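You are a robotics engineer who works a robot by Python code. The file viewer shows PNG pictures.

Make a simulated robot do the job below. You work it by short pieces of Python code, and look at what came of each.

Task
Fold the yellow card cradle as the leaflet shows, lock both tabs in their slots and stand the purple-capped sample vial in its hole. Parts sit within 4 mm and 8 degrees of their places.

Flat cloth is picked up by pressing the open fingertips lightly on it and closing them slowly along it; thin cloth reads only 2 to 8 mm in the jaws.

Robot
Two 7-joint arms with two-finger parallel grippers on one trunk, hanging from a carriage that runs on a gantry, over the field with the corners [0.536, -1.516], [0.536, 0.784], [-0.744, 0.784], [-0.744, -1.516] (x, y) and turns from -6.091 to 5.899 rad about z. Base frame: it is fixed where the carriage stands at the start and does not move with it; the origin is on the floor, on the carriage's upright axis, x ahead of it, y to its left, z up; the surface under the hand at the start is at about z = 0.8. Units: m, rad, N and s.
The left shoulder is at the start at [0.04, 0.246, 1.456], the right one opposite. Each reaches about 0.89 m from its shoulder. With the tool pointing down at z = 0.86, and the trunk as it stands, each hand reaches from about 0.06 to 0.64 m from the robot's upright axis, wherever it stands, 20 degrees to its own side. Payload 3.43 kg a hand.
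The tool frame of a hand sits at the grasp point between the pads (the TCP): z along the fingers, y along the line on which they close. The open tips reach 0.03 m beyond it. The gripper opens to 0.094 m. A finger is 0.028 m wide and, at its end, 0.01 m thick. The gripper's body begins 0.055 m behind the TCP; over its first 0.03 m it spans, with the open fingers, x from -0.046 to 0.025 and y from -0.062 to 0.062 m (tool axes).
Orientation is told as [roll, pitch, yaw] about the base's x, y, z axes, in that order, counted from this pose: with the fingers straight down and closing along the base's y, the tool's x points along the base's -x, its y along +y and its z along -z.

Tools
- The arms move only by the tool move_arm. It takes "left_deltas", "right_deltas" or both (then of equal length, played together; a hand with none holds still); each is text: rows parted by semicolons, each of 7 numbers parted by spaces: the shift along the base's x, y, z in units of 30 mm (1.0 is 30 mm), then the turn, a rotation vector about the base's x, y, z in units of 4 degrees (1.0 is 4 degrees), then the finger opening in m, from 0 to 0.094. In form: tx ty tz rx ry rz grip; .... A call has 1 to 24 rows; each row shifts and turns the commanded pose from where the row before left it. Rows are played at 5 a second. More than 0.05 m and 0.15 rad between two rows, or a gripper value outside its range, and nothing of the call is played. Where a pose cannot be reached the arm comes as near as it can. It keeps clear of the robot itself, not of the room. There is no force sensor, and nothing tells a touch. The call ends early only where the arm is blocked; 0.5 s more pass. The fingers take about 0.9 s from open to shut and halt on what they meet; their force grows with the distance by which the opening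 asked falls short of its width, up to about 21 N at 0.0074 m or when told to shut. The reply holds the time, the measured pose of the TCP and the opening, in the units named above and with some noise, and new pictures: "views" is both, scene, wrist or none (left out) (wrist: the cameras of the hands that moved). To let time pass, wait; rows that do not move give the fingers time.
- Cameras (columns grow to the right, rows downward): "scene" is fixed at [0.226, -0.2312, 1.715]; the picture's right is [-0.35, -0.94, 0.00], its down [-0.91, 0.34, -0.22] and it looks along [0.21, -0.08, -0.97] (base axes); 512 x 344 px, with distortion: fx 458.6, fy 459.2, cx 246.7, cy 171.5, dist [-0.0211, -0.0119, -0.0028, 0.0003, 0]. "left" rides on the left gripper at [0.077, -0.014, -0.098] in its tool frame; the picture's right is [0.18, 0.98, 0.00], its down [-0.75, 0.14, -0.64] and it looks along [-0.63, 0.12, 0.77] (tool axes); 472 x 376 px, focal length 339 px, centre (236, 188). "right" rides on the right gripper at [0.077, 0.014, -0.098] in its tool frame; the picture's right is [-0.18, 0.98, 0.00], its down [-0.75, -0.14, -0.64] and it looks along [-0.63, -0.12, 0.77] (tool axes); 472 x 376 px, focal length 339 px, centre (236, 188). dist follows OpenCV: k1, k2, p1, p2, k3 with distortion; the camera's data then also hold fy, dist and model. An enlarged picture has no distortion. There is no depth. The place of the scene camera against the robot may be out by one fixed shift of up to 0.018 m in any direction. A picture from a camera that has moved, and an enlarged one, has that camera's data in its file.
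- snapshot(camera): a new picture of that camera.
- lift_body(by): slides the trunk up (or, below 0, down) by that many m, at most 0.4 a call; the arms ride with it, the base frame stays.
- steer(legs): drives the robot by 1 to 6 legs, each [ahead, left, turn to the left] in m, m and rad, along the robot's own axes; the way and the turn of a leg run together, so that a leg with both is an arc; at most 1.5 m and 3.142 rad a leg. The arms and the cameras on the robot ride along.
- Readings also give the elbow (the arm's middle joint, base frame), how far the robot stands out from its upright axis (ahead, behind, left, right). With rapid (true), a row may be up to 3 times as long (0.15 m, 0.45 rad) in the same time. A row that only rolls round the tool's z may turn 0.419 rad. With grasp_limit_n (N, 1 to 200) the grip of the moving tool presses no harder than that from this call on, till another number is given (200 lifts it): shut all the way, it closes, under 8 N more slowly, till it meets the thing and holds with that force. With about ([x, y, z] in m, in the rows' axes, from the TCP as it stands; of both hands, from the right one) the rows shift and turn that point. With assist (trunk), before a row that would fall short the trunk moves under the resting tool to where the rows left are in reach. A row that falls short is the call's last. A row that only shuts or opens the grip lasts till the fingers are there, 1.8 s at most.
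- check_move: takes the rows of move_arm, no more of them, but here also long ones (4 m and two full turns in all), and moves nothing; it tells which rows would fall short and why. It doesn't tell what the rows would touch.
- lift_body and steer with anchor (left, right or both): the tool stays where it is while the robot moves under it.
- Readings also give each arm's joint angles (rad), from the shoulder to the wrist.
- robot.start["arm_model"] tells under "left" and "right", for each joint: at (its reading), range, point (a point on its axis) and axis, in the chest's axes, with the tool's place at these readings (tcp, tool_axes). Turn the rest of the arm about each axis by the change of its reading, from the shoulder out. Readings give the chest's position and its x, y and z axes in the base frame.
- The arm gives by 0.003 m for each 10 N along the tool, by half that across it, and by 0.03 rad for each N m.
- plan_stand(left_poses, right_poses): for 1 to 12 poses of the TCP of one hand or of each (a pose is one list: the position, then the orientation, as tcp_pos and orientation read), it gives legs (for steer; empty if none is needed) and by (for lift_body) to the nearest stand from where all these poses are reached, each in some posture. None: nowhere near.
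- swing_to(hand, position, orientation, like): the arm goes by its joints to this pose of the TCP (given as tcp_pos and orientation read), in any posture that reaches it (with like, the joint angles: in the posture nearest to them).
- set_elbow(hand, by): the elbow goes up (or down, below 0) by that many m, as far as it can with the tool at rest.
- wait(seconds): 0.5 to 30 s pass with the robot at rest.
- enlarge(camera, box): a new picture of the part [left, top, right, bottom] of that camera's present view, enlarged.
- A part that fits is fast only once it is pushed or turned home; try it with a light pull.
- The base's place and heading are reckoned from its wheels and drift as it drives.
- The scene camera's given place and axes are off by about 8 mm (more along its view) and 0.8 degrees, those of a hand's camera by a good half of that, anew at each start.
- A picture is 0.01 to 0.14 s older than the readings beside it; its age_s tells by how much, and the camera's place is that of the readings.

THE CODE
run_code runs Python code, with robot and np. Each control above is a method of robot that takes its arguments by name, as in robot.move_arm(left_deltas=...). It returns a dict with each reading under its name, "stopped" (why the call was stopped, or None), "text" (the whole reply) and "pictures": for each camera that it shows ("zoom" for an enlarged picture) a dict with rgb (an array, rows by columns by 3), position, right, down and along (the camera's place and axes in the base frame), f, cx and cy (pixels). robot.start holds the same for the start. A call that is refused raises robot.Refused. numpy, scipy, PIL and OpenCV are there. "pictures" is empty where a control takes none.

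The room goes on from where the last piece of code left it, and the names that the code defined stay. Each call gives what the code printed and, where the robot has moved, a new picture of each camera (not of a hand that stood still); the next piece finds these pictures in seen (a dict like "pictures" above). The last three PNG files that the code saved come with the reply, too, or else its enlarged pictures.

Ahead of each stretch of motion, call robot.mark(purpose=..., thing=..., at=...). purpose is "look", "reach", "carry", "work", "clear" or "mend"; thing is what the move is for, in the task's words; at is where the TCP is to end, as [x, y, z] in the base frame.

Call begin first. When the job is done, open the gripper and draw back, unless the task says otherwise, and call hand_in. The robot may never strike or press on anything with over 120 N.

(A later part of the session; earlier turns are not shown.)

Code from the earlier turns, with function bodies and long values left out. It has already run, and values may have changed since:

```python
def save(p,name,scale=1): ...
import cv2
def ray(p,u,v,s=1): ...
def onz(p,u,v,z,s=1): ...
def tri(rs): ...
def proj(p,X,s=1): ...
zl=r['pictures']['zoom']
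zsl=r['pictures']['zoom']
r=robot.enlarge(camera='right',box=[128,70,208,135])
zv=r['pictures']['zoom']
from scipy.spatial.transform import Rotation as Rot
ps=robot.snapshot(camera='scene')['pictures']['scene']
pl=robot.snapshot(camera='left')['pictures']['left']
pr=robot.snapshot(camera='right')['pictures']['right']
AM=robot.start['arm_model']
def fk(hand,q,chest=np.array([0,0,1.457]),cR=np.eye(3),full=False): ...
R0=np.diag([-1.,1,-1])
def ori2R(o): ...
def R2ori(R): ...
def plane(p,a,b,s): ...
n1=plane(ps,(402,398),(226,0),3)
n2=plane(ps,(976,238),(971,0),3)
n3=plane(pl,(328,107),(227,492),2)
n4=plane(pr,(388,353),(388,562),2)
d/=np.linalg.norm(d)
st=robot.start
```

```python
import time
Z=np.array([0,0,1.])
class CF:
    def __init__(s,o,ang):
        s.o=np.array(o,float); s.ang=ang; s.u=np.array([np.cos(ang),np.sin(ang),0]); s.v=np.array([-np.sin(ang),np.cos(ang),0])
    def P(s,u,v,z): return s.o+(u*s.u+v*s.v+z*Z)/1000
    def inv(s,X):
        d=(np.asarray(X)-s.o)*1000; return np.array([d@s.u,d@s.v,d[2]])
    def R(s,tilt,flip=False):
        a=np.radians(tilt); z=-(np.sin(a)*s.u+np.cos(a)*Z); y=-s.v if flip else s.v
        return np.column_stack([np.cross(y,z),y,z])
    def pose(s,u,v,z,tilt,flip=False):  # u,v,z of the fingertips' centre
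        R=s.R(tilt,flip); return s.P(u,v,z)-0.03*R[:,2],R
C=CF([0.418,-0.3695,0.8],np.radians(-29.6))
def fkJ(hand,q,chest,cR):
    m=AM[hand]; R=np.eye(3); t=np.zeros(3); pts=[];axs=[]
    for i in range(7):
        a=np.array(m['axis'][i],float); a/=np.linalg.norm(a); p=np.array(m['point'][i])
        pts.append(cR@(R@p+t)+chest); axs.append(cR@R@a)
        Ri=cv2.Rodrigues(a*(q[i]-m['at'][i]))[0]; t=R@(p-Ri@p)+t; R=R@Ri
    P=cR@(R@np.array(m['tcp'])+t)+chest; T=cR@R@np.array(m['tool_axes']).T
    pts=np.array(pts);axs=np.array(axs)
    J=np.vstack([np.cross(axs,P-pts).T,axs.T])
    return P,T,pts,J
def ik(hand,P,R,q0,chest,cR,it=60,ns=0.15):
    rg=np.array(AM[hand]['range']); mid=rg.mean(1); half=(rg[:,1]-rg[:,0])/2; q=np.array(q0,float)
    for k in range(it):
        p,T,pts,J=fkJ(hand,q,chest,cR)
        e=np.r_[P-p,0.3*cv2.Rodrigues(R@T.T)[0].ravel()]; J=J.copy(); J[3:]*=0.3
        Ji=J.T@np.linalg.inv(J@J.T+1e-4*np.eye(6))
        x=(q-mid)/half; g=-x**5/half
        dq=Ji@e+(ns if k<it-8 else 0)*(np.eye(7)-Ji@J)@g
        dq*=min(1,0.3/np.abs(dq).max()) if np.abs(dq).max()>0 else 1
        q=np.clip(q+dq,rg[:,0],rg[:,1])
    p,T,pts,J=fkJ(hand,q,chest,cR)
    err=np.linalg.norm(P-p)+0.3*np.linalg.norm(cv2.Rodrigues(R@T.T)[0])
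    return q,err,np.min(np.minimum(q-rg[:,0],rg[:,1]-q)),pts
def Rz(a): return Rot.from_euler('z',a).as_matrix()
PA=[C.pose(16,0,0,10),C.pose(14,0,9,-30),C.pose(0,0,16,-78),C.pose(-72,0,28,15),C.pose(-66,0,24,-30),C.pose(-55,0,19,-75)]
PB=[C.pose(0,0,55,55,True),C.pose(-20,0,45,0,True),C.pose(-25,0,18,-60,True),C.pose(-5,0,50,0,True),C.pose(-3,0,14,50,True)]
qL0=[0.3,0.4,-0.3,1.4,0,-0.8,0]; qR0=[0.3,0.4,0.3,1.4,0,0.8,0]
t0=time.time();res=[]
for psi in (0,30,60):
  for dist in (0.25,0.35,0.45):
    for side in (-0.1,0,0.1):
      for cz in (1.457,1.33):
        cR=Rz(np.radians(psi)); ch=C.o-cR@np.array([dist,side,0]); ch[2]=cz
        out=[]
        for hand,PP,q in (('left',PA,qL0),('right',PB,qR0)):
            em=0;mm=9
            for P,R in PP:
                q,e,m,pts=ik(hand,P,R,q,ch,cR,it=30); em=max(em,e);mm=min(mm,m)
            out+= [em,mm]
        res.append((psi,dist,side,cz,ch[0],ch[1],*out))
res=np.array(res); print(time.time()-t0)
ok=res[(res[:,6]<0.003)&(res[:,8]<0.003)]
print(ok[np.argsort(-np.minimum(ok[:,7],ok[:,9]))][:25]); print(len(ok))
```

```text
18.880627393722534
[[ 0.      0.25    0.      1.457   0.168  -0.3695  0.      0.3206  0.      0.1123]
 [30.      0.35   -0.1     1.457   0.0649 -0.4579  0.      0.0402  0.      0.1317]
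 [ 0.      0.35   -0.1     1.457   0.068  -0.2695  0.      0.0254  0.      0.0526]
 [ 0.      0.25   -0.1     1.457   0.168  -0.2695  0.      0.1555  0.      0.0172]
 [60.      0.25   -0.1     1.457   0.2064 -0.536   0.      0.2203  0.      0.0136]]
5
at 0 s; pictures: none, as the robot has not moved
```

```python
def rodb(a,th):
    K=np.array([[0,-a[2],a[1]],[a[2],0,-a[0]],[-a[1],a[0],0]])
    return np.eye(3)+np.sin(th)[:,None,None]*K+(1-np.cos(th))[:,None,None]*(K@K)
def fkb(hand,Q):
    m=AM[hand];n=len(Q);R=np.tile(np.eye(3),(n,1,1));t=np.zeros((n,3));pts=[];axs=[]
    for i in range(7):
        a=np.array(m['axis'][i],float); a/=np.linalg.norm(a); p=np.array(m['point'][i])
        pts.append(R@p+t); axs.append(R@a)
        Ri=rodb(a,Q[:,i]-m['at'][i]); t=np.einsum('nij,nj->ni',R,p-Ri@p)+t; R=R@Ri
    P=R@np.array(m['tcp'])+t; T=R@np.array(m['tool_axes']).T
    pts=np.stack(pts,1);axs=np.stack(axs,1)
    J=np.concatenate([np.cross(axs,P[:,None]-pts),axs],2).transpose(0,2,1)
    return P,T,pts,J
def ikb(hand,P,R,Q,it=40,ns=0.1):
    rg=np.array(AM[hand]['range']); mid=rg.mean(1); half=(rg[:,1]-rg[:,0])/2; Q=Q.copy()
    for k in range(it):
        p,T,pts,J=fkb(hand,Q)
        e=np.c_[P-p,0.3*Rot.from_matrix(R@T.transpose(0,2,1)).as_rotvec()]; J[:,3:]*=0.3
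        Ji=J.transpose(0,2,1)@np.linalg.inv(J@J.transpose(0,2,1)+2e-4*np.eye(6))
        x=(Q-mid)/half; g=-x**7/half
        dq=np.einsum('nij,nj->ni',Ji,e)
        if k<it-4: dq+=ns*np.einsum('nij,nj->ni',np.eye(7)-Ji@J,g)
        dq*=np.minimum(1,0.3/(np.abs(dq).max(1)+1e-9))[:,None]
        Q=np.clip(Q+dq,rg[:,0],rg[:,1])
    p,T,pts,J=fkb(hand,Q)
    err=np.linalg.norm(P-p,axis=1)+0.3*np.linalg.norm(Rot.from_matrix(R@T.transpose(0,2,1)).as_rotvec(),axis=1)
    return Q,err,np.minimum(Q-rg[:,0],rg[:,1]-Q).min(1),pts
def dense(PP,n=3):
    out=[PP[0]]
    for (P0,Ra),(P1,Rb) in zip(PP[:-1],PP[1:]):
        w=Rot.from_matrix(Rb@Ra.T).as_rotvec()
        for k in range(1,n+1): out.append((P0+(P1-P0)*k/n,Rot.from_rotvec(w*k/n).as_matrix()@Ra))
    return out
import itertools
stands=np.array(list(itertools.product((-20,0,20,40,60),(0.2,0.3,0.4,0.5),(-0.2,-0.1,0,0.1),(1.457,1.36,1.26))))
cRs=Rot.from_euler('z',np.radians(stands[:,:1])).as_matrix()
chs=C.o-np.einsum('nij,nj->ni',cRs,np.c_[stands[:,1:3],np.zeros(len(stands))]); chs[:,2]=stands[:,3]
def evalpath(hand,PP,seeds,cRs=cRs,chs=chs):
    n=len(chs);best=np.full(n,-9.);bq=np.zeros((n,len(PP),7))
    for sd in seeds:
        Q=np.tile(sd,(n,1)).astype(float);sc=np.full(n,9.);qs=[]
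        for j,(P,R) in enumerate(PP):
            Pl=np.einsum('nji,nj->ni',cRs,P-chs); Rl=cRs.transpose(0,2,1)@R
            Q,e,m,pts=ikb(hand,Pl,Rl,Q,it=45 if j==0 else 14)
            sc=np.minimum(sc,np.where(e<0.002,m,-e));qs.append(Q)
        b=sc>best;best[b]=sc[b];bq[b]=np.stack(qs,1)[b]
    return best,bq
sL=[robot.start['left_joint angles'],[-0.2,1.2,0,1.8,0,0,0]]; sR=[robot.start['right_joint angles'],[0.3,0.3,0.3,1.4,0,0.8,0]]
t0=time.time()
a,qa=evalpath('left',dense(PA,2),sL); b,qb=evalpath('right',dense(PB,2),sR); print(time.time()-t0)
o=np.argsort(-np.minimum(a,b))
for i in o[:25]: print(stands[i],chs[i][:2],round(a[i],2),round(b[i],2))
print((a>0).sum(),(b>0).sum(),len(a))
```

```text
4.010420799255371
[ 0.     0.3   -0.1    1.457] [ 0.118  -0.2695] 0.09 0.06
[60.     0.3   -0.1    1.457] [ 0.1814 -0.5793] 0.13 0.03
[0.    0.2   0.    1.457] [ 0.218  -0.3695] 0.34 0.0
[40.     0.3   -0.1    1.457] [ 0.1239 -0.4857] 0.13 0.0
[0.    0.3   0.    1.457] [ 0.118  -0.3695] 0.31 -0.01
[20.     0.2    0.     1.457] [ 0.2301 -0.4379] 0.32 -0.01
[ 0.     0.2   -0.1    1.457] [ 0.218  -0.2695] 0.19 -0.03
[60.     0.2   -0.1    1.457] [ 0.2314 -0.4927] 0.17 -0.04
[20.     0.2   -0.1    1.457] [ 0.1959 -0.3439] 0.22 -0.05
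[20.     0.3    0.     1.457] [ 0.1361 -0.4721] 0.3 -0.05
[40.     0.2   -0.1    1.457] [ 0.2005 -0.4215] 0.24 -0.06
[ 0.    0.5  -0.1   1.26] [-0.082  -0.2695] -0.05 -0.06
[0.   0.5  0.   1.36] [-0.082  -0.3695] 0.11 -0.09
[60.    0.5  -0.1   1.36] [ 0.0814 -0.7525] -0.08 -0.09
[40.     0.4   -0.1    1.457] [ 0.0473 -0.55  ] -0.09 -0.01
[20.     0.4    0.     1.457] [ 0.0421 -0.5063] 0.24 -0.09
[40.     0.2    0.     1.457] [ 0.2648 -0.4981] 0.33 -0.09
[ 0.     0.4   -0.1    1.457] [ 0.018  -0.2695] -0.1 -0.09
[20.     0.2   -0.2    1.457] [ 0.1617 -0.25  ] -0.1 -0.03
[60.     0.2   -0.2    1.457] [ 0.1448 -0.4427] -0.1 -0.08
[20.    0.5  -0.1   1.26] [-0.086  -0.4465] -0.05 -0.1
[20.     0.3   -0.1    1.457] [ 0.1019 -0.3781] 0.11 -0.11
[40.    0.3  -0.2   1.26] [ 0.0596 -0.4091] -0.08 -0.11
[0.    0.4   0.    1.457] [ 0.018  -0.3695] 0.21 -0.11
[ 0.    0.5  -0.1   1.36] [-0.082  -0.2695] -0.11 -0.1
88 7 240
at 0 s; pictures: none, as the robot has not moved
```

```python
stands=np.array(list(itertools.product((-20,0,20,40,60,80),(0.15,0.22,0.3,0.38),(-0.2,-0.13,-0.06,0,0.07),(1.6,1.53,1.457))))
cRs=Rot.from_euler('z',np.radians(stands[:,:1])).as_matrix()
chs=C.o-np.einsum('nij,nj->ni',cRs,np.c_[stands[:,1:3],np.zeros(len(stands))]); chs[:,2]=stands[:,3]
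sL=[[0.59,-0.24,-0.63,1.3,0.46,-1.9,0.2],[-0.2,1.2,0,1.8,0,0,0],[0,0.4,0,1.4,0,0,0]]
sR=[robot.start['right_joint angles'],[0.3,0.3,0.3,1.4,0,0.8,0],[0,1.0,0,1.2,0,0,2.5],[0,1.0,0,1.2,0,0,-2.5]]
a,qa=evalpath('left',dense(PA,2),sL,cRs,chs); b,qb=evalpath('right',dense(PB,2),sR,cRs,chs)
PB2=[(P,R@np.diag([-1.,-1,1])) for P,R in PB]
b2,qb2=evalpath('right',dense(PB2,2),sR,cRs,chs)
o=np.argsort(-np.minimum(a,b))
for i in o[:15]: print(stands[i],chs[i][:2],round(a[i],2),round(b[i],2),round(b2[i],2))
print(qa[o[0]].round(2));print(qb[o[0]].round(2))
o=np.argsort(-np.minimum(a,b2))
for i in o[:10]: print(stands[i],chs[i][:2],round(a[i],2),round(b[i],2),round(b2[i],2))
print(qa[o[0]].round(2));print(qb2[o[0]].round(2))
```

```text
[ 0.    0.22 -0.06  1.53] [ 0.198  -0.3095] 0.17 0.17 0.08
[ 0.    0.15 -0.06  1.53] [ 0.268  -0.3095] 0.16 0.16 0.07
[20.     0.38  -0.06   1.457] [ 0.0404 -0.4431] 0.11 0.08 -0.01
[60.    0.15 -0.13  1.53] [ 0.2304 -0.4344] 0.07 0.14 0.11
[20.    0.15 -0.06  1.53] [ 0.2565 -0.3644] 0.27 0.06 0.06
[60.     0.3   -0.13   1.457] [ 0.1554 -0.5643] 0.06 0.08 -0.06
[20.    0.15 -0.13  1.53] [ 0.2326 -0.2986] 0.06 0.18 0.08
[40.    0.15 -0.13  1.53] [ 0.2195 -0.3663] 0.05 0.19 0.11
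[20.    0.22 -0.06  1.53] [ 0.1907 -0.3884] 0.2 0.05 0.06
[60.     0.22  -0.06   1.457] [ 0.256 -0.53 ] 0.05 0.04 -0.05
[0.   0.22 0.   1.53] [ 0.198  -0.3695] 0.3 0.02 0.01
[ 0.     0.3   -0.13   1.457] [ 0.118  -0.2395] 0.02 0.07 -0.03
[20.     0.15   0.     1.457] [ 0.277  -0.4208] 0.34 0.02 -0.26
[ 0.     0.3   -0.06   1.457] [ 0.118  -0.3095] 0.19 0.01 -0.02
[20.     0.3   -0.13   1.457] [ 0.0916 -0.3499] 0.01 0.02 -0.02
[[ 0.03 -0.22 -0.84  0.93  0.21 -1.27  0.16]
 [-0.09 -0.02 -1.01  1.2   0.31 -0.98  0.21]
 [-0.15  0.11 -1.16  1.25  0.48 -0.59  0.26]
 [-0.18  0.09 -1.25  1.    0.67  0.01  0.37]
 [-0.16 -0.24 -0.65  0.29  0.35  1.07  0.06]
 [-0.31  0.15 -1.07  1.34  0.51 -0.49  0.11]
 [-0.15 -0.07 -0.94  1.26  0.46 -1.45 -0.02]
 [-0.28  0.1  -1.03  1.45  0.5  -1.04  0.03]
 [-0.35  0.22 -1.12  1.44  0.57 -0.53  0.12]
 [-0.35  0.19 -1.17  1.16  0.66  0.06  0.25]
 [-0.28 -0.13 -0.92  0.45  0.74  0.9   0.4 ]]
[[ 0.77  0.05 -2.01  0.56 -1.12  0.76 -0.57]
 [ 0.69  0.37 -1.7   1.31 -0.98 -0.19 -0.25]
 [ 0.64  0.33 -1.82  1.53 -0.88 -0.84 -0.05]
 [ 0.53  0.11 -2.01  1.34 -0.75 -1.4   0.05]
 [ 0.3  -0.24 -2.29  0.71 -0.54 -1.67  0.06]
 [ 0.54  0.12 -2.    1.35 -0.77 -1.4   0.06]
 [ 0.65  0.35 -1.79  1.55 -0.9  -0.83 -0.06]
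 [ 0.66  0.35 -1.7   1.25 -0.95 -0.23 -0.29]
 [ 0.7  -0.06 -2.14  0.37 -1.    0.81 -0.53]]
[ 0.    0.22 -0.06  1.53] [ 0.198  -0.3095] 0.17 0.17 0.08
[ 0.    0.15 -0.06  1.53] [ 0.268  -0.3095] 0.16 0.16 0.07
[60.    0.15 -0.13  1.53] [ 0.2304 -0.4344] 0.07 0.14 0.11
[20.    0.22 -0.06  1.53] [ 0.1907 -0.3884] 0.2 0.05 0.06
[20.    0.15 -0.06  1.53] [ 0.2565 -0.3644] 0.27 0.06 0.06
[20.    0.15 -0.13  1.53] [ 0.2326 -0.2986] 0.06 0.18 0.08
[40.    0.15 -0.13  1.53] [ 0.2195 -0.3663] 0.05 0.19 0.11
[0.   0.22 0.   1.53] [ 0.198  -0.3695] 0.3 0.02 0.01
[20.     0.38  -0.06   1.457] [ 0.0404 -0.4431] 0.11 0.08 -0.01
[-20.      0.22    0.07    1.457] [ 0.1873 -0.36  ] 0.37 -0.09 -0.01
[[ 0.03 -0.22 -0.84  0.93  0.21 -1.27  0.16]
 [-0.09 -0.02 -1.01  1.2   0.31 -0.98  0.21]
 [-0.15  0.11 -1.16  1.25  0.48 -0.59  0.26]
 [-0.18  0.09 -1.25  1.    0.67  0.01  0.37]
 [-0.16 -0.24 -0.65  0.29  0.35  1.07  0.06]
 [-0.31  0.15 -1.07  1.34  0.51 -0.49  0.11]
 [-0.15 -0.07 -0.94  1.26  0.46 -1.45 -0.02]
 [-0.28  0.1  -1.03  1.45  0.5  -1.04  0.03]
 [-0.35  0.22 -1.12  1.44  0.57 -0.53  0.12]
 [-0.35  0.19 -1.17  1.16  0.66  0.06  0.25]
 [-0.28 -0.13 -0.92  0.45  0.74  0.9   0.4 ]]
[[ 0.75  0.02 -1.97  0.49 -1.19  0.74  2.5 ]
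 [ 0.6   0.37 -1.56  1.29 -1.05 -0.26  2.82]
 [ 0.49  0.37 -1.61  1.53 -0.89 -0.94  2.92]
 [ 0.49  0.18 -1.99  1.39 -0.39 -1.44  2.83]
 [ 0.31 -0.18 -2.35  0.79 -0.12 -1.7   2.84]
 [ 0.47  0.21 -1.99  1.42 -0.18 -1.45  2.62]
 [ 0.15  0.39 -1.13  1.56 -0.8  -1.15  2.42]
 [ 0.18  0.23 -0.78  1.16 -1.25 -0.81  2.35]
 [ 0.46 -0.06  0.02  0.11 -1.03 -1.16  1.4 ]]
at 0 s; pictures: none, as the robot has not moved
```

```python
C2=CF(C.P(-15,0,0),C.ang)
PA=[C.pose(16,0,100,0),C.pose(16,0,0,8),C.pose(14,0,9,-30),C2.pose(0,0,20,-85),C2.pose(-10,0,50,-30),C2.pose(0,0,58,35),C2.pose(-20,0,45,-20),C2.pose(-22,0,24,-75),C2.pose(-60,0,40,-30),C2.pose(-72,0,28,10),C2.pose(-66,0,24,-30),C2.pose(-55,0,19,-80)]
PB=[C2.pose(30,0,90,25,True),C2.pose(-3,0,14,40,True)]
stands=np.array(list(itertools.product((-90,-70,-50,-30,-10,10,30,50,70),(0.2,0.27,0.34,0.41),(-0.2,-0.13,-0.06,0,0.06,0.13,0.2),(1.53,1.46,1.39))))
cRs=Rot.from_euler('z',np.radians(stands[:,:1])).as_matrix()
chs=C.o-np.einsum('nij,nj->ni',cRs,np.c_[stands[:,1:3],np.zeros(len(stands))]); chs[:,2]=stands[:,3]
def mir(q): q=np.array(q,float); return q*np.array([1,1,-1,1,-1,-1,-1])
sLL=[[0.59,-0.24,-0.63,1.3,0.46,-1.9,0.2],[-0.2,0.3,-1,1.4,0.5,-0.5,0],[0,0.4,0,1.4,0,0,0],[0.6,0.3,-1.8,1.3,0,0,2],[0,0.4,0,1.4,0,0,-2]]
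sRR=[robot.start['right_joint angles'],[0.3,0.3,0.3,1.4,0,0.8,0],[0.6,0.3,-1.8,1.3,-0.9,-0.5,0],[0,1.0,0,1.2,0,0,2.5],[0,1.0,0,1.2,0,0,-2.5]]
t0=time.time()
aL,qaL=evalpath('left',dense(PA,2),sLL[:3],cRs,chs); bR,qbR=evalpath('right',dense(PB,2),sRR,cRs,chs)
aR,qaR=evalpath('right',dense(PA,2),sRR,cRs,chs); bL,qbL=evalpath('left',dense(PB,2),sLL,cRs,chs); print(time.time()-t0)
for nm,a,b,qa,qb in (('A=left',aL,bR,qaL,qbR),('A=right',aR,bL,qaR,qbL)):
    print(nm); o=np.argsort(-np.minimum(a,b))
    for i in o[:12]: print(stands[i],chs[i][:2],round(a[i],2),round(b[i],2))
    print(qa[o[0]][::2].round(2));print(qb[o[0]].round(2))
```

```text
40.06174564361572
A=left
[30.    0.27  0.06  1.53] [ 0.2142 -0.5565] 0.21 0.48
[10.    0.2   0.    1.53] [ 0.221  -0.4042] 0.21 0.48
[30.    0.2   0.    1.53] [ 0.2448 -0.4695] 0.2 0.64
[50.    0.2   0.    1.53] [ 0.2894 -0.5227] 0.2 0.79
[30.    0.27  0.    1.53] [ 0.1842 -0.5045] 0.2 0.57
[30.    0.2   0.13  1.53] [ 0.3098 -0.5821] 0.18 0.4
[50.    0.2   0.06  1.53] [ 0.3354 -0.5613] 0.18 0.72
[10.    0.27  0.06  1.53] [ 0.1625 -0.4755] 0.2 0.18
[30.    0.2   0.06  1.53] [ 0.2748 -0.5215] 0.17 0.6
[10.    0.2   0.06  1.53] [ 0.2315 -0.4633] 0.17 0.42
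[10.    0.27  0.    1.53] [ 0.1521 -0.4164] 0.16 0.41
[30.    0.41  0.06  1.46] [ 0.0929 -0.6265] 0.15 0.25
[[-0.17  0.15 -0.68  1.68 -0.07 -1.46 -0.28]
 [ 0.01  0.05 -0.79  1.19 -0.03 -1.29 -0.23]
 [-0.29  0.2  -0.46  1.41 -0.36 -0.57 -0.26]
 [ 0.11  0.15 -0.99  0.25 -0.27  1.29 -0.09]
 [-0.41  0.3  -0.4   1.64 -0.44 -0.62 -0.18]
 [ 0.16 -0.04 -0.88  1.06 -0.07 -1.8  -0.12]
 [-0.4   0.23 -0.39  1.66 -0.37 -0.86 -0.26]
 [-0.11  0.28 -0.44  0.7  -0.83  0.72 -0.56]
 [-0.52  0.26 -0.21  1.64 -0.54 -0.57 -0.29]
 [-0.22  0.25 -0.68  1.54  0.02 -1.38 -0.35]
 [-0.52  0.18 -0.13  1.57 -0.56 -0.57 -0.4 ]
 [ 0.06  0.27 -0.77  0.35 -0.77  1.15 -0.53]]
[[ 0.67  0.28 -1.53  1.34 -0.92 -0.34  0.23]
 [ 0.61  0.22 -1.54  1.12 -0.82 -0.15  0.07]
 [ 0.57  0.08 -1.56  0.79 -0.78  0.11 -0.09]]
A=right
[-70.     0.27  -0.06   1.53] [ 0.382  -0.0953] 0.21 0.26
[-90.     0.27  -0.06   1.53] [ 0.478  -0.0995] 0.19 0.38
[-70.     0.2    0.     1.53] [ 0.3496 -0.1816] 0.19 0.3
[-90.     0.2    0.     1.53] [ 0.418  -0.1695] 0.18 0.43
[-90.     0.2   -0.13   1.53] [ 0.548  -0.1695] 0.18 0.36
[-90.     0.27   0.     1.53] [ 0.418  -0.0995] 0.18 0.36
[-90.     0.2   -0.06   1.53] [ 0.478  -0.1695] 0.15 0.43
[-50.     0.2   -0.06   1.53] [ 0.3354 -0.1777] 0.15 0.16
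[-90.     0.41  -0.06   1.46] [0.478  0.0405] 0.15 0.36
[-70.     0.27   0.     1.53] [ 0.3257 -0.1158] 0.14 0.3
[-70.     0.2   -0.06   1.53] [ 0.406 -0.161] 0.12 0.32
[-70.     0.2   -0.13   1.53] [ 0.4718 -0.1371] 0.12 0.16
[[-0.19 -0.   -0.72  1.61  0.88 -1.41 -0.86]
 [-0.08 -0.18 -0.54  1.11  0.64 -1.21 -0.75]
 [-0.47 -0.14 -0.14  1.44 -0.16 -0.57 -0.57]
 [-0.03  0.07 -0.54  0.3  -0.48  1.22 -0.42]
 [-0.63 -0.18 -0.05  1.67 -0.24 -0.65 -0.62]
 [ 0.2  -0.15 -0.91  0.88  0.86 -1.8  -0.71]
 [-0.6  -0.19 -0.14  1.68  0.01 -0.83 -0.73]
 [-0.31  0.07 -0.02  0.76 -0.85  0.63 -0.72]
 [-0.7  -0.13  0.    1.68 -0.33 -0.58 -0.57]
 [-0.31  0.04 -0.62  1.49  0.73 -1.33 -0.79]
 [-0.68 -0.11 -0.    1.62 -0.33 -0.53 -0.56]
 [-0.19  0.15 -0.29  0.49 -0.81  1.   -0.71]]
[[ 1.11  0.02 -2.25  1.28 -0.61  0.14  0.44]
 [ 0.96 -0.01 -2.22  1.03 -0.59  0.31  0.29]
 [ 0.79 -0.14 -2.24  0.62 -0.58  0.59  0.15]]
at 0 s; pictures: none, as the robot has not moved
```

```python
print('wall base',onz(ps,1090,195,0,3),onz(ps,1220,145,0,3),onz(ps,100,185,0,3),onz(pr,60,300,0,2),onz(pr,230,275,0,2))
print('door',onz(pl,820,115,0,2),onz(pl,940,135,0,2))
C2=CF(C.P(-12,0,0),C.ang)
PA=[C.pose(16,0,100,10),C.pose(17,0,6,22),C.pose(10,0,14,-30),C2.pose(-8,0,17,-80),C2.pose(-10,0,50,-30),C2.pose(0,0,58,35),C2.pose(-20,0,45,-20),C2.pose(-22,0,24,-80),C2.pose(-60,0,40,-30),C2.pose(-72,0,28,12),C2.pose(-66,0,24,-30),C2.pose(-55,0,19,-86)]
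PB=[C2.pose(30,0,90,25,True),C2.pose(-3,0,14,45,True),C2.pose(-3,0,14,25,True),C2.pose(-28,0,65,0,True),C2.pose(102,-142,35,0,True)]
stands=np.array(list(itertools.product((15,25,35,45),(0.2,0.25,0.3,0.35),(0,0.05,0.1,0.15),(1.53,1.51,1.49,1.47))))
cRs=Rot.from_euler('z',np.radians(stands[:,:1])).as_matrix()
chs=C.o-np.einsum('nij,nj->ni',cRs,np.c_[stands[:,1:3],np.zeros(len(stands))]); chs[:,2]=stands[:,3]
aL,qaL=evalpath('left',dense(PA,2),[[-0.17,0.15,-0.68,1.68,-0.07,-1.46,-0.28]],cRs,chs); bR,qbR=evalpath('right',dense(PB,2),[[0.67,0.28,-1.53,1.34,-0.92,-0.34,0.23]],cRs,chs)
o=np.argsort(-np.minimum(aL,bR))
for i in o[:20]: print(stands[i],chs[i][:2],round(aL[i],2),round(bR[i],2),'elbow min',qaL[i][:,3].min().round(2),'q6',qaL[i][:,5].min().round(2),qaL[i][:,5].max().round(2))
print(qaL[o[0]][::2].round(2));print(qbR[o[0]][::2].round(2))
lst=lambda PP:[[*map(float,P),*map(float,R2ori(R))] for P,R in PP]
r=robot.plan_stand(left_poses=lst(PA),right_poses=lst(PB)); print(r['text'])
```

```text
wall base [ 0.8427 -0.9666  0.    ] [ 0.8481 -1.1636  0.    ] [1.3301 0.2865 0.    ] [ 0.8854 -1.4437  0.    ] [ 0.8939 -1.0549  0.    ]
door [0.7407 0.6164 0.    ] [0.7336 0.8455 0.    ]
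[25.    0.35  0.05  1.51] [ 0.1219 -0.5627] 0.21 0.23 elbow min 0.28 q6 -1.77 1.25
[15.    0.2   0.    1.53] [ 0.2248 -0.4213] 0.21 0.42 elbow min 0.28 q6 -1.8 1.36
[35.    0.2   0.    1.53] [ 0.2542 -0.4842] 0.2 0.44 elbow min 0.29 q6 -1.8 1.34
[25.    0.2   0.    1.53] [ 0.2367 -0.454 ] 0.2 0.43 elbow min 0.46 q6 -1.8 1.27
[25.    0.25  0.05  1.53] [ 0.2126 -0.5205] 0.2 0.38 elbow min 0.26 q6 -1.81 1.37
[15.    0.25  0.05  1.53] [ 0.1895 -0.4825] 0.2 0.29 elbow min 0.42 q6 -1.81 1.29
[25.    0.25  0.    1.53] [ 0.1914 -0.4752] 0.19 0.41 elbow min 0.32 q6 -1.77 1.28
[35.    0.25  0.    1.53] [ 0.2132 -0.5129] 0.18 0.41 elbow min 0.22 q6 -1.77 1.35
[45.    0.35  0.05  1.49] [ 0.2059 -0.6523] 0.18 0.3 elbow min 0.23 q6 -1.82 1.41
[35.    0.2   0.05  1.53] [ 0.2828 -0.5252] 0.18 0.41 elbow min 0.24 q6 -1.83 1.44
[15.    0.3   0.05  1.53] [ 0.1412 -0.4954] 0.23 0.18 elbow min 0.28 q6 -1.77 1.3
[15.    0.25  0.    1.53] [ 0.1765 -0.4342] 0.18 0.41 elbow min 0.42 q6 -1.77 1.24
[35.    0.3   0.05  1.51] [ 0.2009 -0.5825] 0.18 0.34 elbow min 0.25 q6 -1.83 1.35
[15.    0.2   0.05  1.53] [ 0.2378 -0.4696] 0.18 0.4 elbow min 0.42 q6 -1.83 1.34
[25.    0.2   0.05  1.53] [ 0.2579 -0.4993] 0.18 0.41 elbow min 0.35 q6 -1.83 1.37
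[35.    0.3   0.    1.51] [ 0.1723 -0.5416] 0.18 0.33 elbow min 0.29 q6 -1.79 1.25
[45.    0.25  0.    1.51] [ 0.2412 -0.5463] 0.17 0.31 elbow min 0.28 q6 -1.83 1.32
[25.    0.2   0.1   1.53] [ 0.279  -0.5447] 0.17 0.25 elbow min 0.23 q6 -1.83 1.49
[25.    0.3   0.05  1.51] [ 0.1672 -0.5416] 0.17 0.34 elbow min 0.34 q6 -1.84 1.23
[45.    0.2   0.    1.53] [ 0.2766 -0.5109] 0.17 0.46 elbow min 0.21 q6 -1.8 1.41
[[ 0.1  -0.01 -0.65  1.41 -0.04 -1.66 -0.27]
 [ 0.34 -0.19 -0.72  0.69 -0.02 -1.45 -0.21]
 [-0.2   0.07 -0.32  1.38 -0.4  -0.69 -0.3 ]
 [ 0.12  0.17 -0.51  0.41 -0.8   0.88 -0.52]
 [-0.33  0.02 -0.16  1.58 -0.5  -0.81 -0.36]
 [ 0.35 -0.17 -0.79  0.8   0.06 -1.77 -0.27]
 [-0.31 -0.03 -0.2   1.59 -0.31 -1.02 -0.5 ]
 [ 0.12  0.17 -0.37  0.36 -0.99  0.8  -0.71]
 [-0.42 -0.09  0.08  1.61 -0.61 -0.82 -0.55]
 [-0.06  0.11 -0.63  1.41  0.21 -1.49 -0.52]
 [-0.41 -0.14  0.14  1.55 -0.6  -0.8  -0.64]
 [ 0.16  0.2  -0.81  0.28 -0.55  1.25 -0.28]]
[[ 0.83  0.19 -1.54  1.11 -1.02 -0.14  0.12]
 [ 0.77 -0.17 -2.18  0.31 -0.53  0.84  0.23]
 [ 0.82 -0.02 -1.85  0.77 -0.79  0.08  0.14]
 [ 0.87 -0.13 -1.83  1.03 -1.06 -0.51  0.5 ]
 [ 0.85  0.41 -1.92  1.51 -0.85 -0.61  0.38]]
legs: [[0.225, -0.3, 0.0]]
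by: -0.1
at 0 s; pictures: scene
```

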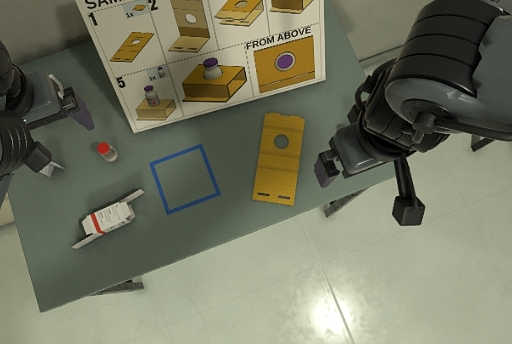

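```python
LAST={'r':robot.start}
CMD={h:[np.array(robot.start[h+'_tcp_pos']),ori2R(robot.start[h+'_orientation']),0.094] for h in ('left','right')}
def meas(h,r=None):
    r=r or LAST['r']; return np.array(r[h+'_tcp_pos']),ori2R(r[h+'_orientation'])
def rows_for(h,poses,grips=None,start=None):
    P,R,g=start or CMD[h]; out=[]
    for i,(P1,R1) in enumerate(poses):
        if grips is not None: g=grips[i] if hasattr(grips,'__len__') else grips
        d=(P1-P)/0.03; w=np.degrees(Rot.from_matrix(R1@R.T).as_rotvec())/4
        out.append(' '.join('%.5f'%x for x in (*d,*w,g))); P,R=P1,R1
    return '; '.join(out),[P,R,g]
def ease(n):
    t=np.arange(1,n+1)/n; return 0.5*t+0.5*(3*t*t-2*t**3)
def line(A,B,n):
    w=Rot.from_matrix(B[1]@A[1].T).as_rotvec()
    return [(A[0]+(B[0]-A[0])*s,Rot.from_rotvec(w*s).as_matrix()@A[1]) for s in ease(n)]
def report(r,hands=('left','right')):
    LAST['r']=r; print('t',r['t'],'stopped',r['stopped'])
    for h in hands:
        P,R=meas(h,r); print(h,'tcp',P,'err mm',((P-CMD[h][0])*1000).round(1),'rot err',np.degrees(Rot.from_matrix(R@CMD[h][1].T).as_rotvec()).round(2),'grip',r[h+'_grip_width'],'q',r[h+'_joint angles'])
    print('chest',r['chest position'],r['robot x, y, heading'])
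def move(left=None,right=None,lg=None,rg=None,**kw):
    a={};e={}
    if left is not None: a['left_deltas'],e['left']=rows_for('left',left,lg)
    if right is not None: a['right_deltas'],e['right']=rows_for('right',right,rg)
    r=robot.move_arm(**a,**kw); CMD.update(e); report(r,tuple(e))
    if r['stopped']: print(r['text'])
    return r
def check(h,poses):
    s,_=rows_for(h,poses); r=robot.check_move(**{h+'_deltas':s}); print(r['text']); return r
def resync(r):
    LAST['r']=r
    for h in ('left','right'): CMD[h][0],CMD[h][1]=meas(h,r)
psi=np.radians(30); stand=np.array([0.183,-0.563,0]); dz=0.05
Pw,Rw=C.pose(30,0,140,15)
x0,y0,h0=robot.start['robot x, y, heading']
Prel=Rz(h0)@Rz(-psi)@(Pw-stand)+np.array([x0,y0,-dz]); Rrel=Rz(h0-psi)@Rw
print(Prel,R2ori(Rrel))
path=line(CMD['left'],(Prel,Rrel),14)
check('left',path)
```

```text
[0.32   0.0153 0.919 ] [ 0.      0.2618 -1.0422]
left hand would fall short: row 3, 4, 5, 6, 7, 8, 9, 10, 11, 12, 13, 14 (row 3: the arm would meet the robot's body; short by 0.01 m and 0.035 rad; another posture of the arm reaches the last pose; with assist the robot looks for a place from which the rows are in reach)
at 0 s; pictures: scene
```

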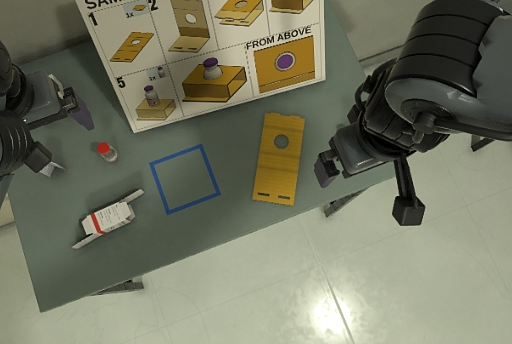

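```python
def rel(PR,psi,stand,dz):
    P,R=PR; return Rz(h0-psi)@(P-stand)+np.array([x0,y0,-dz]), Rz(h0-psi)@R
def chk(h,poses):
    s,_=rows_for(h,poses); return robot.check_move(**{h+'_deltas':s})['text']
R_=Rrel
for tgt in ([0.32,0.1,0.92],[0.32,0.2,0.92],[0.4,0.1,0.92],[0.4,0.015,0.92]):
    print(tgt,chk('left',line(CMD['left'],(np.array(tgt),R_),10)))
print(chk('left',line(CMD['left'],(np.array([0.42,0.25,1.0]),R_),6)+line((np.array([0.42,0.25,1.0]),R_),(Prel,Rrel),10)))
r=robot.enlarge(camera='left',box=[0,0,472,376])
```

```text
[0.32, 0.1, 0.92] left hand would fall short: row 2, 3, 4, 5, 6, 7, 8, 9, 10 (row 2: the arm would meet the robot's body; short by 0.007 m and 0.017 rad; another posture of the arm reaches the last pose; with assist the robot looks for a place from which the rows are in reach)
[0.32, 0.2, 0.92] left hand would fall short: row 2, 3, 4, 5, 6, 7, 8, 9, 10 (row 2: the arm would meet the robot's body; short by 0.03 m and 0.087 rad; another posture of the arm reaches the last pose; with assist the robot looks for a place from which the rows are in reach)
[0.4, 0.1, 0.92] left hand would fall short: row 2, 3, 4, 5, 6, 7, 8, 9, 10 (row 2: the arm would meet the robot's body; short by 0.01 m and 0.035 rad; another posture of the arm reaches the last pose; with assist the robot looks for a place from which the rows are in reach)
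[0.4, 0.015, 0.92] left hand would fall short: row 2, 3, 4, 5, 6, 7, 8, 9, 10 (row 2: the arm would meet the robot's body; short by 0.019 m and 0.087 rad; another posture of the arm reaches the last pose; with assist the robot looks for a place from which the rows are in reach)
left hand would fall short: row 1, 2, 3, 4, 5, 6, 7, 8, 9, 10, 11, 12, 13, 14, 15, 16 (row 1: the arm would meet the robot's body; short by 0.02 m and 0.07 rad; another posture of the arm reaches the last pose; with assist the robot looks for a place from which the rows are in reach)
at 0 s; pictures: scene, 029_zoom.png
```

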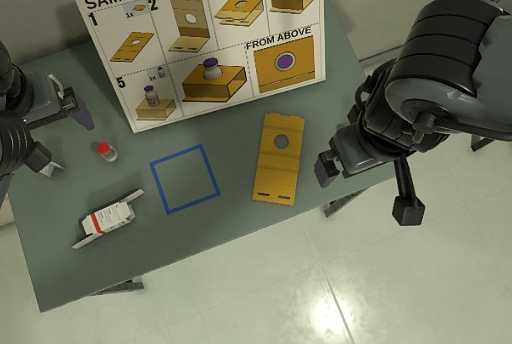

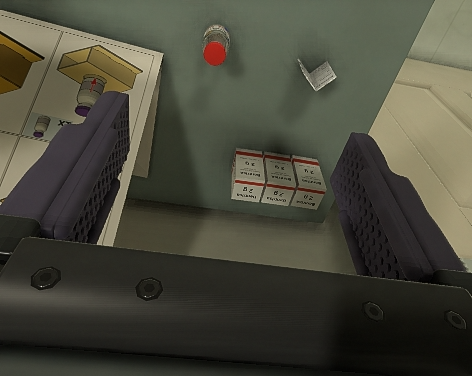

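```python
S=(CMD['left'][0],CMD['left'][1])
print('no turn',chk('left',line(S,(Prel,S[1]),10)))
mid=(S[0]+0.5*(Prel-S[0]),S[1])
print('half',chk('left',line(S,mid,6)+line(mid,(Prel,Rrel),10)))
mid2=(Prel,S[1])
print('late',chk('left',line(S,mid2,8)+line(mid2,(Prel,Rrel),10)))
print('yaw only',chk('left',line(S,(Prel,Rz(-1.04)@S[1]),12)))
print('down only',chk('left',line(S,(S[0]-np.array([0,0,0.15]),S[1]),6)))
print('left only',chk('left',line(S,(S[0]+np.array([0,0.15,0]),S[1]),6)))
print('back only',chk('left',line(S,(S[0]+np.array([-0.15,0,0]),S[1]),6)))
```

```text
no turn every row is in reach
half left hand would fall short: row 10, 13, 14, 15, 16 (row 10: the arm would meet the robot's body; short by 0.007 m and 0.052 rad; another posture of the arm reaches the last pose; with assist the robot looks for a place from which the rows are in reach)
late left hand would fall short: row 17, 18 (row 17: the arm would meet the robot's body; short by 0.0 m and 0.087 rad; another posture of the arm reaches the last pose; with assist the robot looks for a place from which the rows are in reach)
yaw only left hand would fall short: row 3, 4, 5, 6, 7, 8, 9, 10, 11, 12 (row 3: the arm would meet the robot's body; short by 0.024 m and 0.087 rad; another posture of the arm reaches the last pose; with assist the robot looks for a place from which the rows are in reach)
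down only left hand would fall short: row 3, 4, 5, 6 (row 3: the arm would meet the robot's body; short by 0.021 m and 0.0 rad; another posture of the arm reaches the last pose; with assist the robot looks for a place from which the rows are in reach)
left only left hand would fall short: row 4, 5, 6 (row 4: the arm would meet the robot's body; short by 0.011 m and 0.0 rad; another posture of the arm reaches the last pose; with assist the robot looks for a place from which the rows are in reach)
back only left hand would fall short: row 3, 4, 5, 6 (row 3: the arm would meet the robot's body; short by 0.031 m and 0.0 rad; another posture of the arm reaches the last pose; with assist the robot looks for a place from which the rows are in reach)
at 0 s; pictures: scene
```

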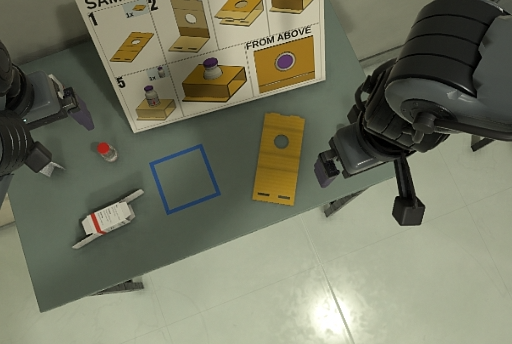

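```python
def segd(p,a,b):
    ab=b-a; t=np.clip(np.sum((p-a)*ab,-1)/np.sum(ab*ab,-1),0,1); return np.linalg.norm(p-(a+t[...,None]*ab),axis=-1)
def camgap(hand,Q):
    P,T,pts,J=fkb(hand,np.atleast_2d(Q)); c=P+T@np.array([0.085,-0.0155 if hand=='left' else 0.0155,-0.107])
    return segd(c,pts[:,3],pts[:,4])
q0=np.array(robot.start['left_joint angles']); ch0=np.array(robot.start['chest position'])
def jpath(hand,qs):
    P0_,R0_=fk(hand,robot.start[hand+'_joint angles'],ch0)
    return [(fk(hand,q,ch0)[0]-P0_+CMD[hand][0],fk(hand,q,ch0)[1]@R0_.T@CMD[hand][1]) for q in qs]
for j,d in ((6,0.06),(6,-0.06),(4,0.05),(4,-0.05),(5,0.04),(0,-0.04),(1,0.04)):
    qs=np.array([q0+np.eye(7)[j]*d*k for k in range(1,13)])
    print(j+1,d,chk('left',jpath('left',qs))[:150],camgap('left',qs).round(3))
print(camgap('left',q0))
```

```text
7 0.06 every row is in reach [0.066 0.068 0.071 0.074 0.077 0.08  0.084 0.087 0.09  0.094 0.097 0.1  ]
7 -0.06 left hand would fall short: row 4, 5, 6, 7, 8, 9, 10, 11, 12 (row 4: the arm would meet the robot's body; short by 0.0 m and 0.052 rad; another postur [0.061 0.058 0.056 0.054 0.052 0.05  0.049 0.048 0.048 0.049 0.05  0.051]
5 0.05 every row is in reach [0.063 0.063 0.063 0.063 0.063 0.063 0.063 0.063 0.063 0.063 0.063 0.063]
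5 -0.05 left hand would fall short: row 5 (row 5: the arm would meet the robot's body; short by 0.001 m and 0.052 rad; another posture of the arm reaches the  [0.063 0.063 0.063 0.062 0.062 0.061 0.061 0.06  0.06  0.059 0.059 0.058]
6 0.04 every row is in reach [0.066 0.068 0.071 0.073 0.076 0.079 0.082 0.085 0.087 0.09  0.093 0.096]
1 -0.04 left hand would fall short: row 3, 4, 5, 6, 7, 8, 9, 10, 11, 12 (row 3: the arm would meet the robot's body; short by 0.017 m and 0.035 rad; another p [0.063 0.063 0.063 0.063 0.063 0.063 0.063 0.063 0.063 0.063 0.063 0.063]
2 0.04 every row is in reach [0.063 0.063 0.063 0.063 0.063 0.063 0.063 0.063 0.063 0.063 0.063 0.063]
[0.0633]
at 0 s; pictures: scene
```

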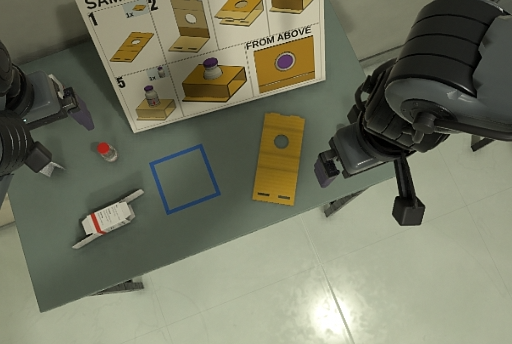

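```python
def emu(hand,poses,q,ch=ch0,cR=np.eye(3),ns=0):
    Q=np.array([q],float);out=[]
    for P,R in poses:
        Q,e,m,pts=ikb(hand,(cR.T@(P-ch))[None],(cR.T@R)[None],Q,it=8,ns=ns); out.append(np.r_[Q[0],e[0],camgap(hand,Q)[0],pts[0,3]])
    return np.array(out)
for nm,pp in (('down r3',line(S,(S[0]-np.array([0,0,0.15]),S[1]),6)),('left r4',line(S,(S[0]+np.array([0,0.15,0]),S[1]),6)),('back r3',line(S,(S[0]+np.array([-0.15,0,0]),S[1]),6)),('noturn ok',line(S,(Prel,S[1]),10)),('half r10,13-16',line(S,mid,6)+line(mid,(Prel,Rrel),10)),('late r17',line(S,mid2,8)+line(mid2,(Prel,Rrel),10))):
    o=emu('left',pp,q0); print(nm,'gap',o[:,8].round(3)); print('   last',o[-1].round(2))
```

```text
down r3 gap [0.066 0.07  0.075 0.081 0.087 0.091]
   last [ 0.5  -0.32 -0.5   0.95  0.42 -1.53  0.17  0.    0.09  0.21  0.12 -0.27]
left r4 gap [0.062 0.059 0.056 0.055 0.053 0.052]
   last [ 0.46 -0.02 -0.43  1.59  0.38 -2.01  0.06  0.02  0.05  0.22  0.23 -0.29]
back r3 gap [0.063 0.063 0.066 0.069 0.073 0.076]
   last [ 0.31 -0.07 -0.86  1.84  0.37 -2.01  0.53  0.06  0.08  0.16  0.2  -0.31]
noturn ok gap [0.064 0.065 0.066 0.068 0.071 0.074 0.077 0.081 0.084 0.086]
   last [-0.01  0.08 -0.84  1.7   0.57 -1.64  0.27  0.    0.09  0.06  0.25 -0.34]
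half r10,13-16 gap [0.064 0.065 0.066 0.068 0.069 0.071 0.069 0.066 0.064 0.061 0.058 0.057 0.056 0.057 0.058 0.059]
   last [ 0.1   0.03 -0.84  1.56  0.13 -1.86 -0.35  0.    0.06  0.09  0.23 -0.34]
late r17 gap [0.064 0.065 0.068 0.071 0.075 0.079 0.083 0.086 0.083 0.08  0.076 0.072 0.069 0.065 0.062 0.06  0.059 0.059]
   last [ 0.1   0.03 -0.83  1.56  0.12 -1.86 -0.34  0.    0.06  0.09  0.23 -0.34]
at 0 s; pictures: none, as the robot has not moved
```

```python
for h in AM: AM[h]['range0']=AM[h].get('range0',[list(x) for x in AM[h]['range']]); AM[h]['range'][1][0]=-0.2
def evalpath(hand,PP,seeds,cRs,chs,ns=0.1):
    n=len(chs);best=np.full(n,-9.);bq=np.zeros((n,len(PP),7))
    for sd in seeds:
        Q=np.tile(sd,(n,1)).astype(float);sc=np.full(n,9.);qs=[]
        for j,(P,R) in enumerate(PP):
            Pl=np.einsum('nji,nj->ni',cRs,P-chs); Rl=cRs.transpose(0,2,1)@R
            Q,e,m,pts=ikb(hand,Pl,Rl,Q,it=45 if j==0 else 12,ns=0.1 if j==0 else ns)
            m=np.minimum(m,(camgap(hand,Q)-0.055)*15)
            sc=np.minimum(sc,np.where(e<0.002,m,-e));qs.append(Q)
        b=sc>best;best[b]=sc[b];bq[b]=np.stack(qs,1)[b]
    return best,bq
C3=CF([0.403,-0.365,0.8],0.0); Cm=CF((C.o+C3.o)/2,C.ang/2)
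F=True
PA=[C.pose(16,0,100,10,F),C.pose(17,0,6,20,F),Cm.pose(10,0,14,-30,F),C3.pose(-8,0,17,-84,F),C3.pose(-10,0,50,-30,F),C3.pose(0,0,58,35,F),C3.pose(-20,0,45,-20,F),C3.pose(-22,0,24,-78,F),C3.pose(-60,0,40,-30,F),C3.pose(-72,0,28,5,F),C3.pose(-66,0,24,-30,F),C3.pose(-55,0,19,-86,F)]
PB=[C3.pose(30,0,90,30,True),C3.pose(-3,0,14,48,True),C3.pose(-3,0,14,30,True),C3.pose(-28,0,65,0,True),C3.pose(24,-172,35,0,True)]
stands=np.array(list(itertools.product((0,20,40,60,80),(0.15,0.22,0.29,0.36),(-0.12,-0.06,0,0.06,0.12,0.18),(1.56,1.52,1.48,1.44))))
cRs=Rot.from_euler('z',np.radians(stands[:,:1])).as_matrix()
chs=C3.o-np.einsum('nij,nj->ni',cRs,np.c_[stands[:,1:3],np.zeros(len(stands))]); chs[:,2]=stands[:,3]
t0=time.time()
aL,qaL=evalpath('left',dense(PA,2),[[-0.17,0.15,-0.68,1.68,-0.07,-1.46,2.7],[0,0.4,0,1.4,0,0,2],[0,0.5,-1.3,1.4,0.7,-1,-2.5],[0.3,0.6,-1.6,1.4,0.7,-1,2.5]],cRs,chs); bR,qbR=evalpath('right',dense(PB,2),[[0.67,0.28,-1.53,1.34,-0.92,-0.34,0.23]],cRs,chs)
print(time.time()-t0)
o=np.argsort(-np.minimum(aL,bR))
for i in o[:20]: print(stands[i],chs[i][:2],round(aL[i],2),round(bR[i],2),'min',qaL[i].min(0).round(2),'max',qaL[i].max(0).round(2))
print(qaL[o[0]][::2].round(2));print(qbR[o[0]][::2].round(2))
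```

```text
17.005374431610107
[80.    0.15  0.06  1.52] [ 0.436  -0.5231] 0.11 0.26 min [-0.71 -0.02 -1.59  0.21 -1.24 -1.9   2.06] max [0.16 0.37 0.17 1.8  0.84 1.5  2.79]
[40.    0.22  0.06  1.52] [ 0.273  -0.5524] 0.08 0.08 min [-0.8  -0.12 -1.05  0.41 -0.69 -1.89  2.2 ] max [0.16 0.19 0.07 1.76 1.02 1.29 2.69]
[60.    0.22  0.06  1.52] [ 0.345  -0.5855] 0.08 0.19 min [-0.68 -0.12 -1.22  0.27 -1.21 -1.87  2.13] max [0.16 0.24 0.32 1.75 0.79 1.37 2.68]
[80.    0.15  0.    1.52] [ 0.377  -0.5127] 0.07 0.42 min [-0.69 -0.13 -1.56  0.26 -1.22 -1.87  2.04] max [0.15 0.2  0.11 1.74 0.84 1.36 2.68]
[60.    0.15  0.12  1.52] [ 0.4319 -0.5549] 0.06 0.06 min [-0.83 -0.09 -1.43  0.23 -1.17 -1.95  1.97] max [0.12 0.46 0.41 1.88 1.08 1.55 2.78]
[40.    0.15  0.06  1.52] [ 0.3267 -0.5074] 0.05 0.21 min [-0.26 -0.15 -2.21  0.21 -1.02 -1.93 -2.77] max [ 0.34  0.66 -0.44  1.79  1.21  1.49 -1.87]
[40.    0.15  0.    1.52] [ 0.2881 -0.4614] 0.04 0.39 min [-0.26 -0.16 -2.22  0.19 -0.61 -1.84 -2.92] max [ 0.29  0.53 -0.72  1.72  1.21  1.44 -2.19]
[40.    0.15  0.    1.48] [ 0.2881 -0.4614] 0.04 0.15 min [-0.34 -0.14 -2.29  0.42 -0.6  -1.97 -2.83] max [ 0.36  0.58 -0.74  1.86  1.43  1.12 -2.17]
[60.    0.29  0.06  1.48] [ 0.31   -0.6461] 0.04 0.16 min [-0.54 -0.16 -1.09  0.37 -1.3  -1.94  2.24] max [0.22 0.28 0.35 1.8  0.38 1.01 2.71]
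[40.    0.29  0.06  1.48] [ 0.2194 -0.5974] 0.03 0.03 min [-0.7  -0.14 -0.96  0.78 -0.91 -1.97  2.42] max [0.24 0.15 0.08 1.85 0.79 0.88 2.71]
[80.    0.22  0.    1.48] [ 0.3648 -0.5817] 0.03 0.11 min [-0.55 -0.15 -1.41  0.37 -1.43 -1.94  2.13] max [0.21 0.29 0.2  1.81 0.39 1.09 2.68]
[60.    0.15  0.06  1.52] [ 0.38   -0.5249] 0.03 0.23 min [-0.84 -0.03 -1.49  0.3  -1.09 -1.98  1.98] max [0.16 0.32 0.11 1.8  1.22 1.41 2.63]
[40.    0.15  0.12  1.52] [ 0.3652 -0.5533] 0.03 0.03 min [-0.95 -0.08 -1.22  0.28 -0.82 -1.98  2.11] max [0.05 0.4  0.15 1.86 1.19 1.52 2.7 ]
[60.    0.22  0.    1.48] [ 0.293  -0.5555] 0.02 0.16 min [-0.73 -0.13 -1.29  0.59 -1.16 -1.99  2.22] max [0.22 0.2  0.01 1.84 0.89 0.81 2.58]
[60.    0.22  0.12  1.48] [ 0.3969 -0.6155] 0.03 0.01 min [-0.71 -0.15 -1.15  0.44 -1.39 -1.98  2.19] max [0.06 0.41 0.37 1.92 0.41 1.21 2.76]
[80.    0.15  0.06  1.48] [ 0.436  -0.5231] 0.01 0.23 min [-0.76  0.01 -1.55  0.46 -1.45 -2.    2.14] max [0.16 0.44 0.17 1.93 0.63 1.19 2.65]
[60.    0.22  0.06  1.48] [ 0.345  -0.5855] 0.0 0.16 min [-0.73 -0.1  -1.23  0.45 -1.27 -2.    2.15] max [0.16 0.29 0.19 1.9  0.69 1.   2.64]
[80.    0.15  0.    1.48] [ 0.377  -0.5127] 0.0 0.19 min [-0.73 -0.05 -1.59  0.42 -1.34 -2.01  2.13] max [0.2  0.34 0.07 1.89 0.8  0.97 2.61]
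[40.    0.15  0.06  1.48] [ 0.3267 -0.5074] -0.0 0.14 min [-0.35 -0.1  -2.12  0.43 -0.73 -2.01 -2.85] max [ 0.26  0.75 -0.53  1.93  1.34  1.2  -2.11]
[40.    0.36  0.06  1.44] [ 0.1658 -0.6424] -0.0 -0.0 min [-0.56 -0.2  -0.86  0.99 -0.96 -2.01  2.37] max [0.35 0.13 0.14 1.89 0.5  0.6  2.81]
[[ 0.02  0.37 -1.37  1.8   0.07 -1.59  2.54]
 [ 0.11  0.17 -1.55  1.33  0.19 -1.48  2.58]
 [-0.4   0.3  -0.49  1.54 -0.68 -0.65  2.58]
 [ 0.12  0.22 -1.24  0.3  -0.71  1.3   2.63]
 [-0.67  0.05 -0.09  1.73 -0.71 -0.77  2.41]
 [ 0.16  0.06 -1.59  1.24  0.84 -1.9   2.39]
 [-0.71 -0.02 -0.15  1.78 -0.39 -0.94  2.17]
 [ 0.05  0.28 -0.77  0.39 -1.18  0.87  2.21]
 [-0.68  0.08  0.04  1.7  -0.83 -0.71  2.42]
 [-0.46  0.31 -0.77  1.71  0.49 -1.21  2.11]
 [-0.66  0.05  0.08  1.63 -0.83 -0.69  2.35]
 [ 0.12  0.24 -1.37  0.21 -0.52  1.5   2.79]]
[[ 0.35  0.55 -1.54  1.76 -0.51 -0.59  0.32]
 [ 0.27  0.41 -1.55  1.29 -0.33 -0.    0.09]
 [ 0.3   0.37 -1.56  1.42 -0.39 -0.47  0.18]
 [ 0.22  0.06 -1.38  1.4  -0.88 -1.28  0.48]
 [ 0.24  0.24 -1.92  1.58 -0.46 -1.24  0.61]]
at 0 s; pictures: none, as the robot has not moved
```

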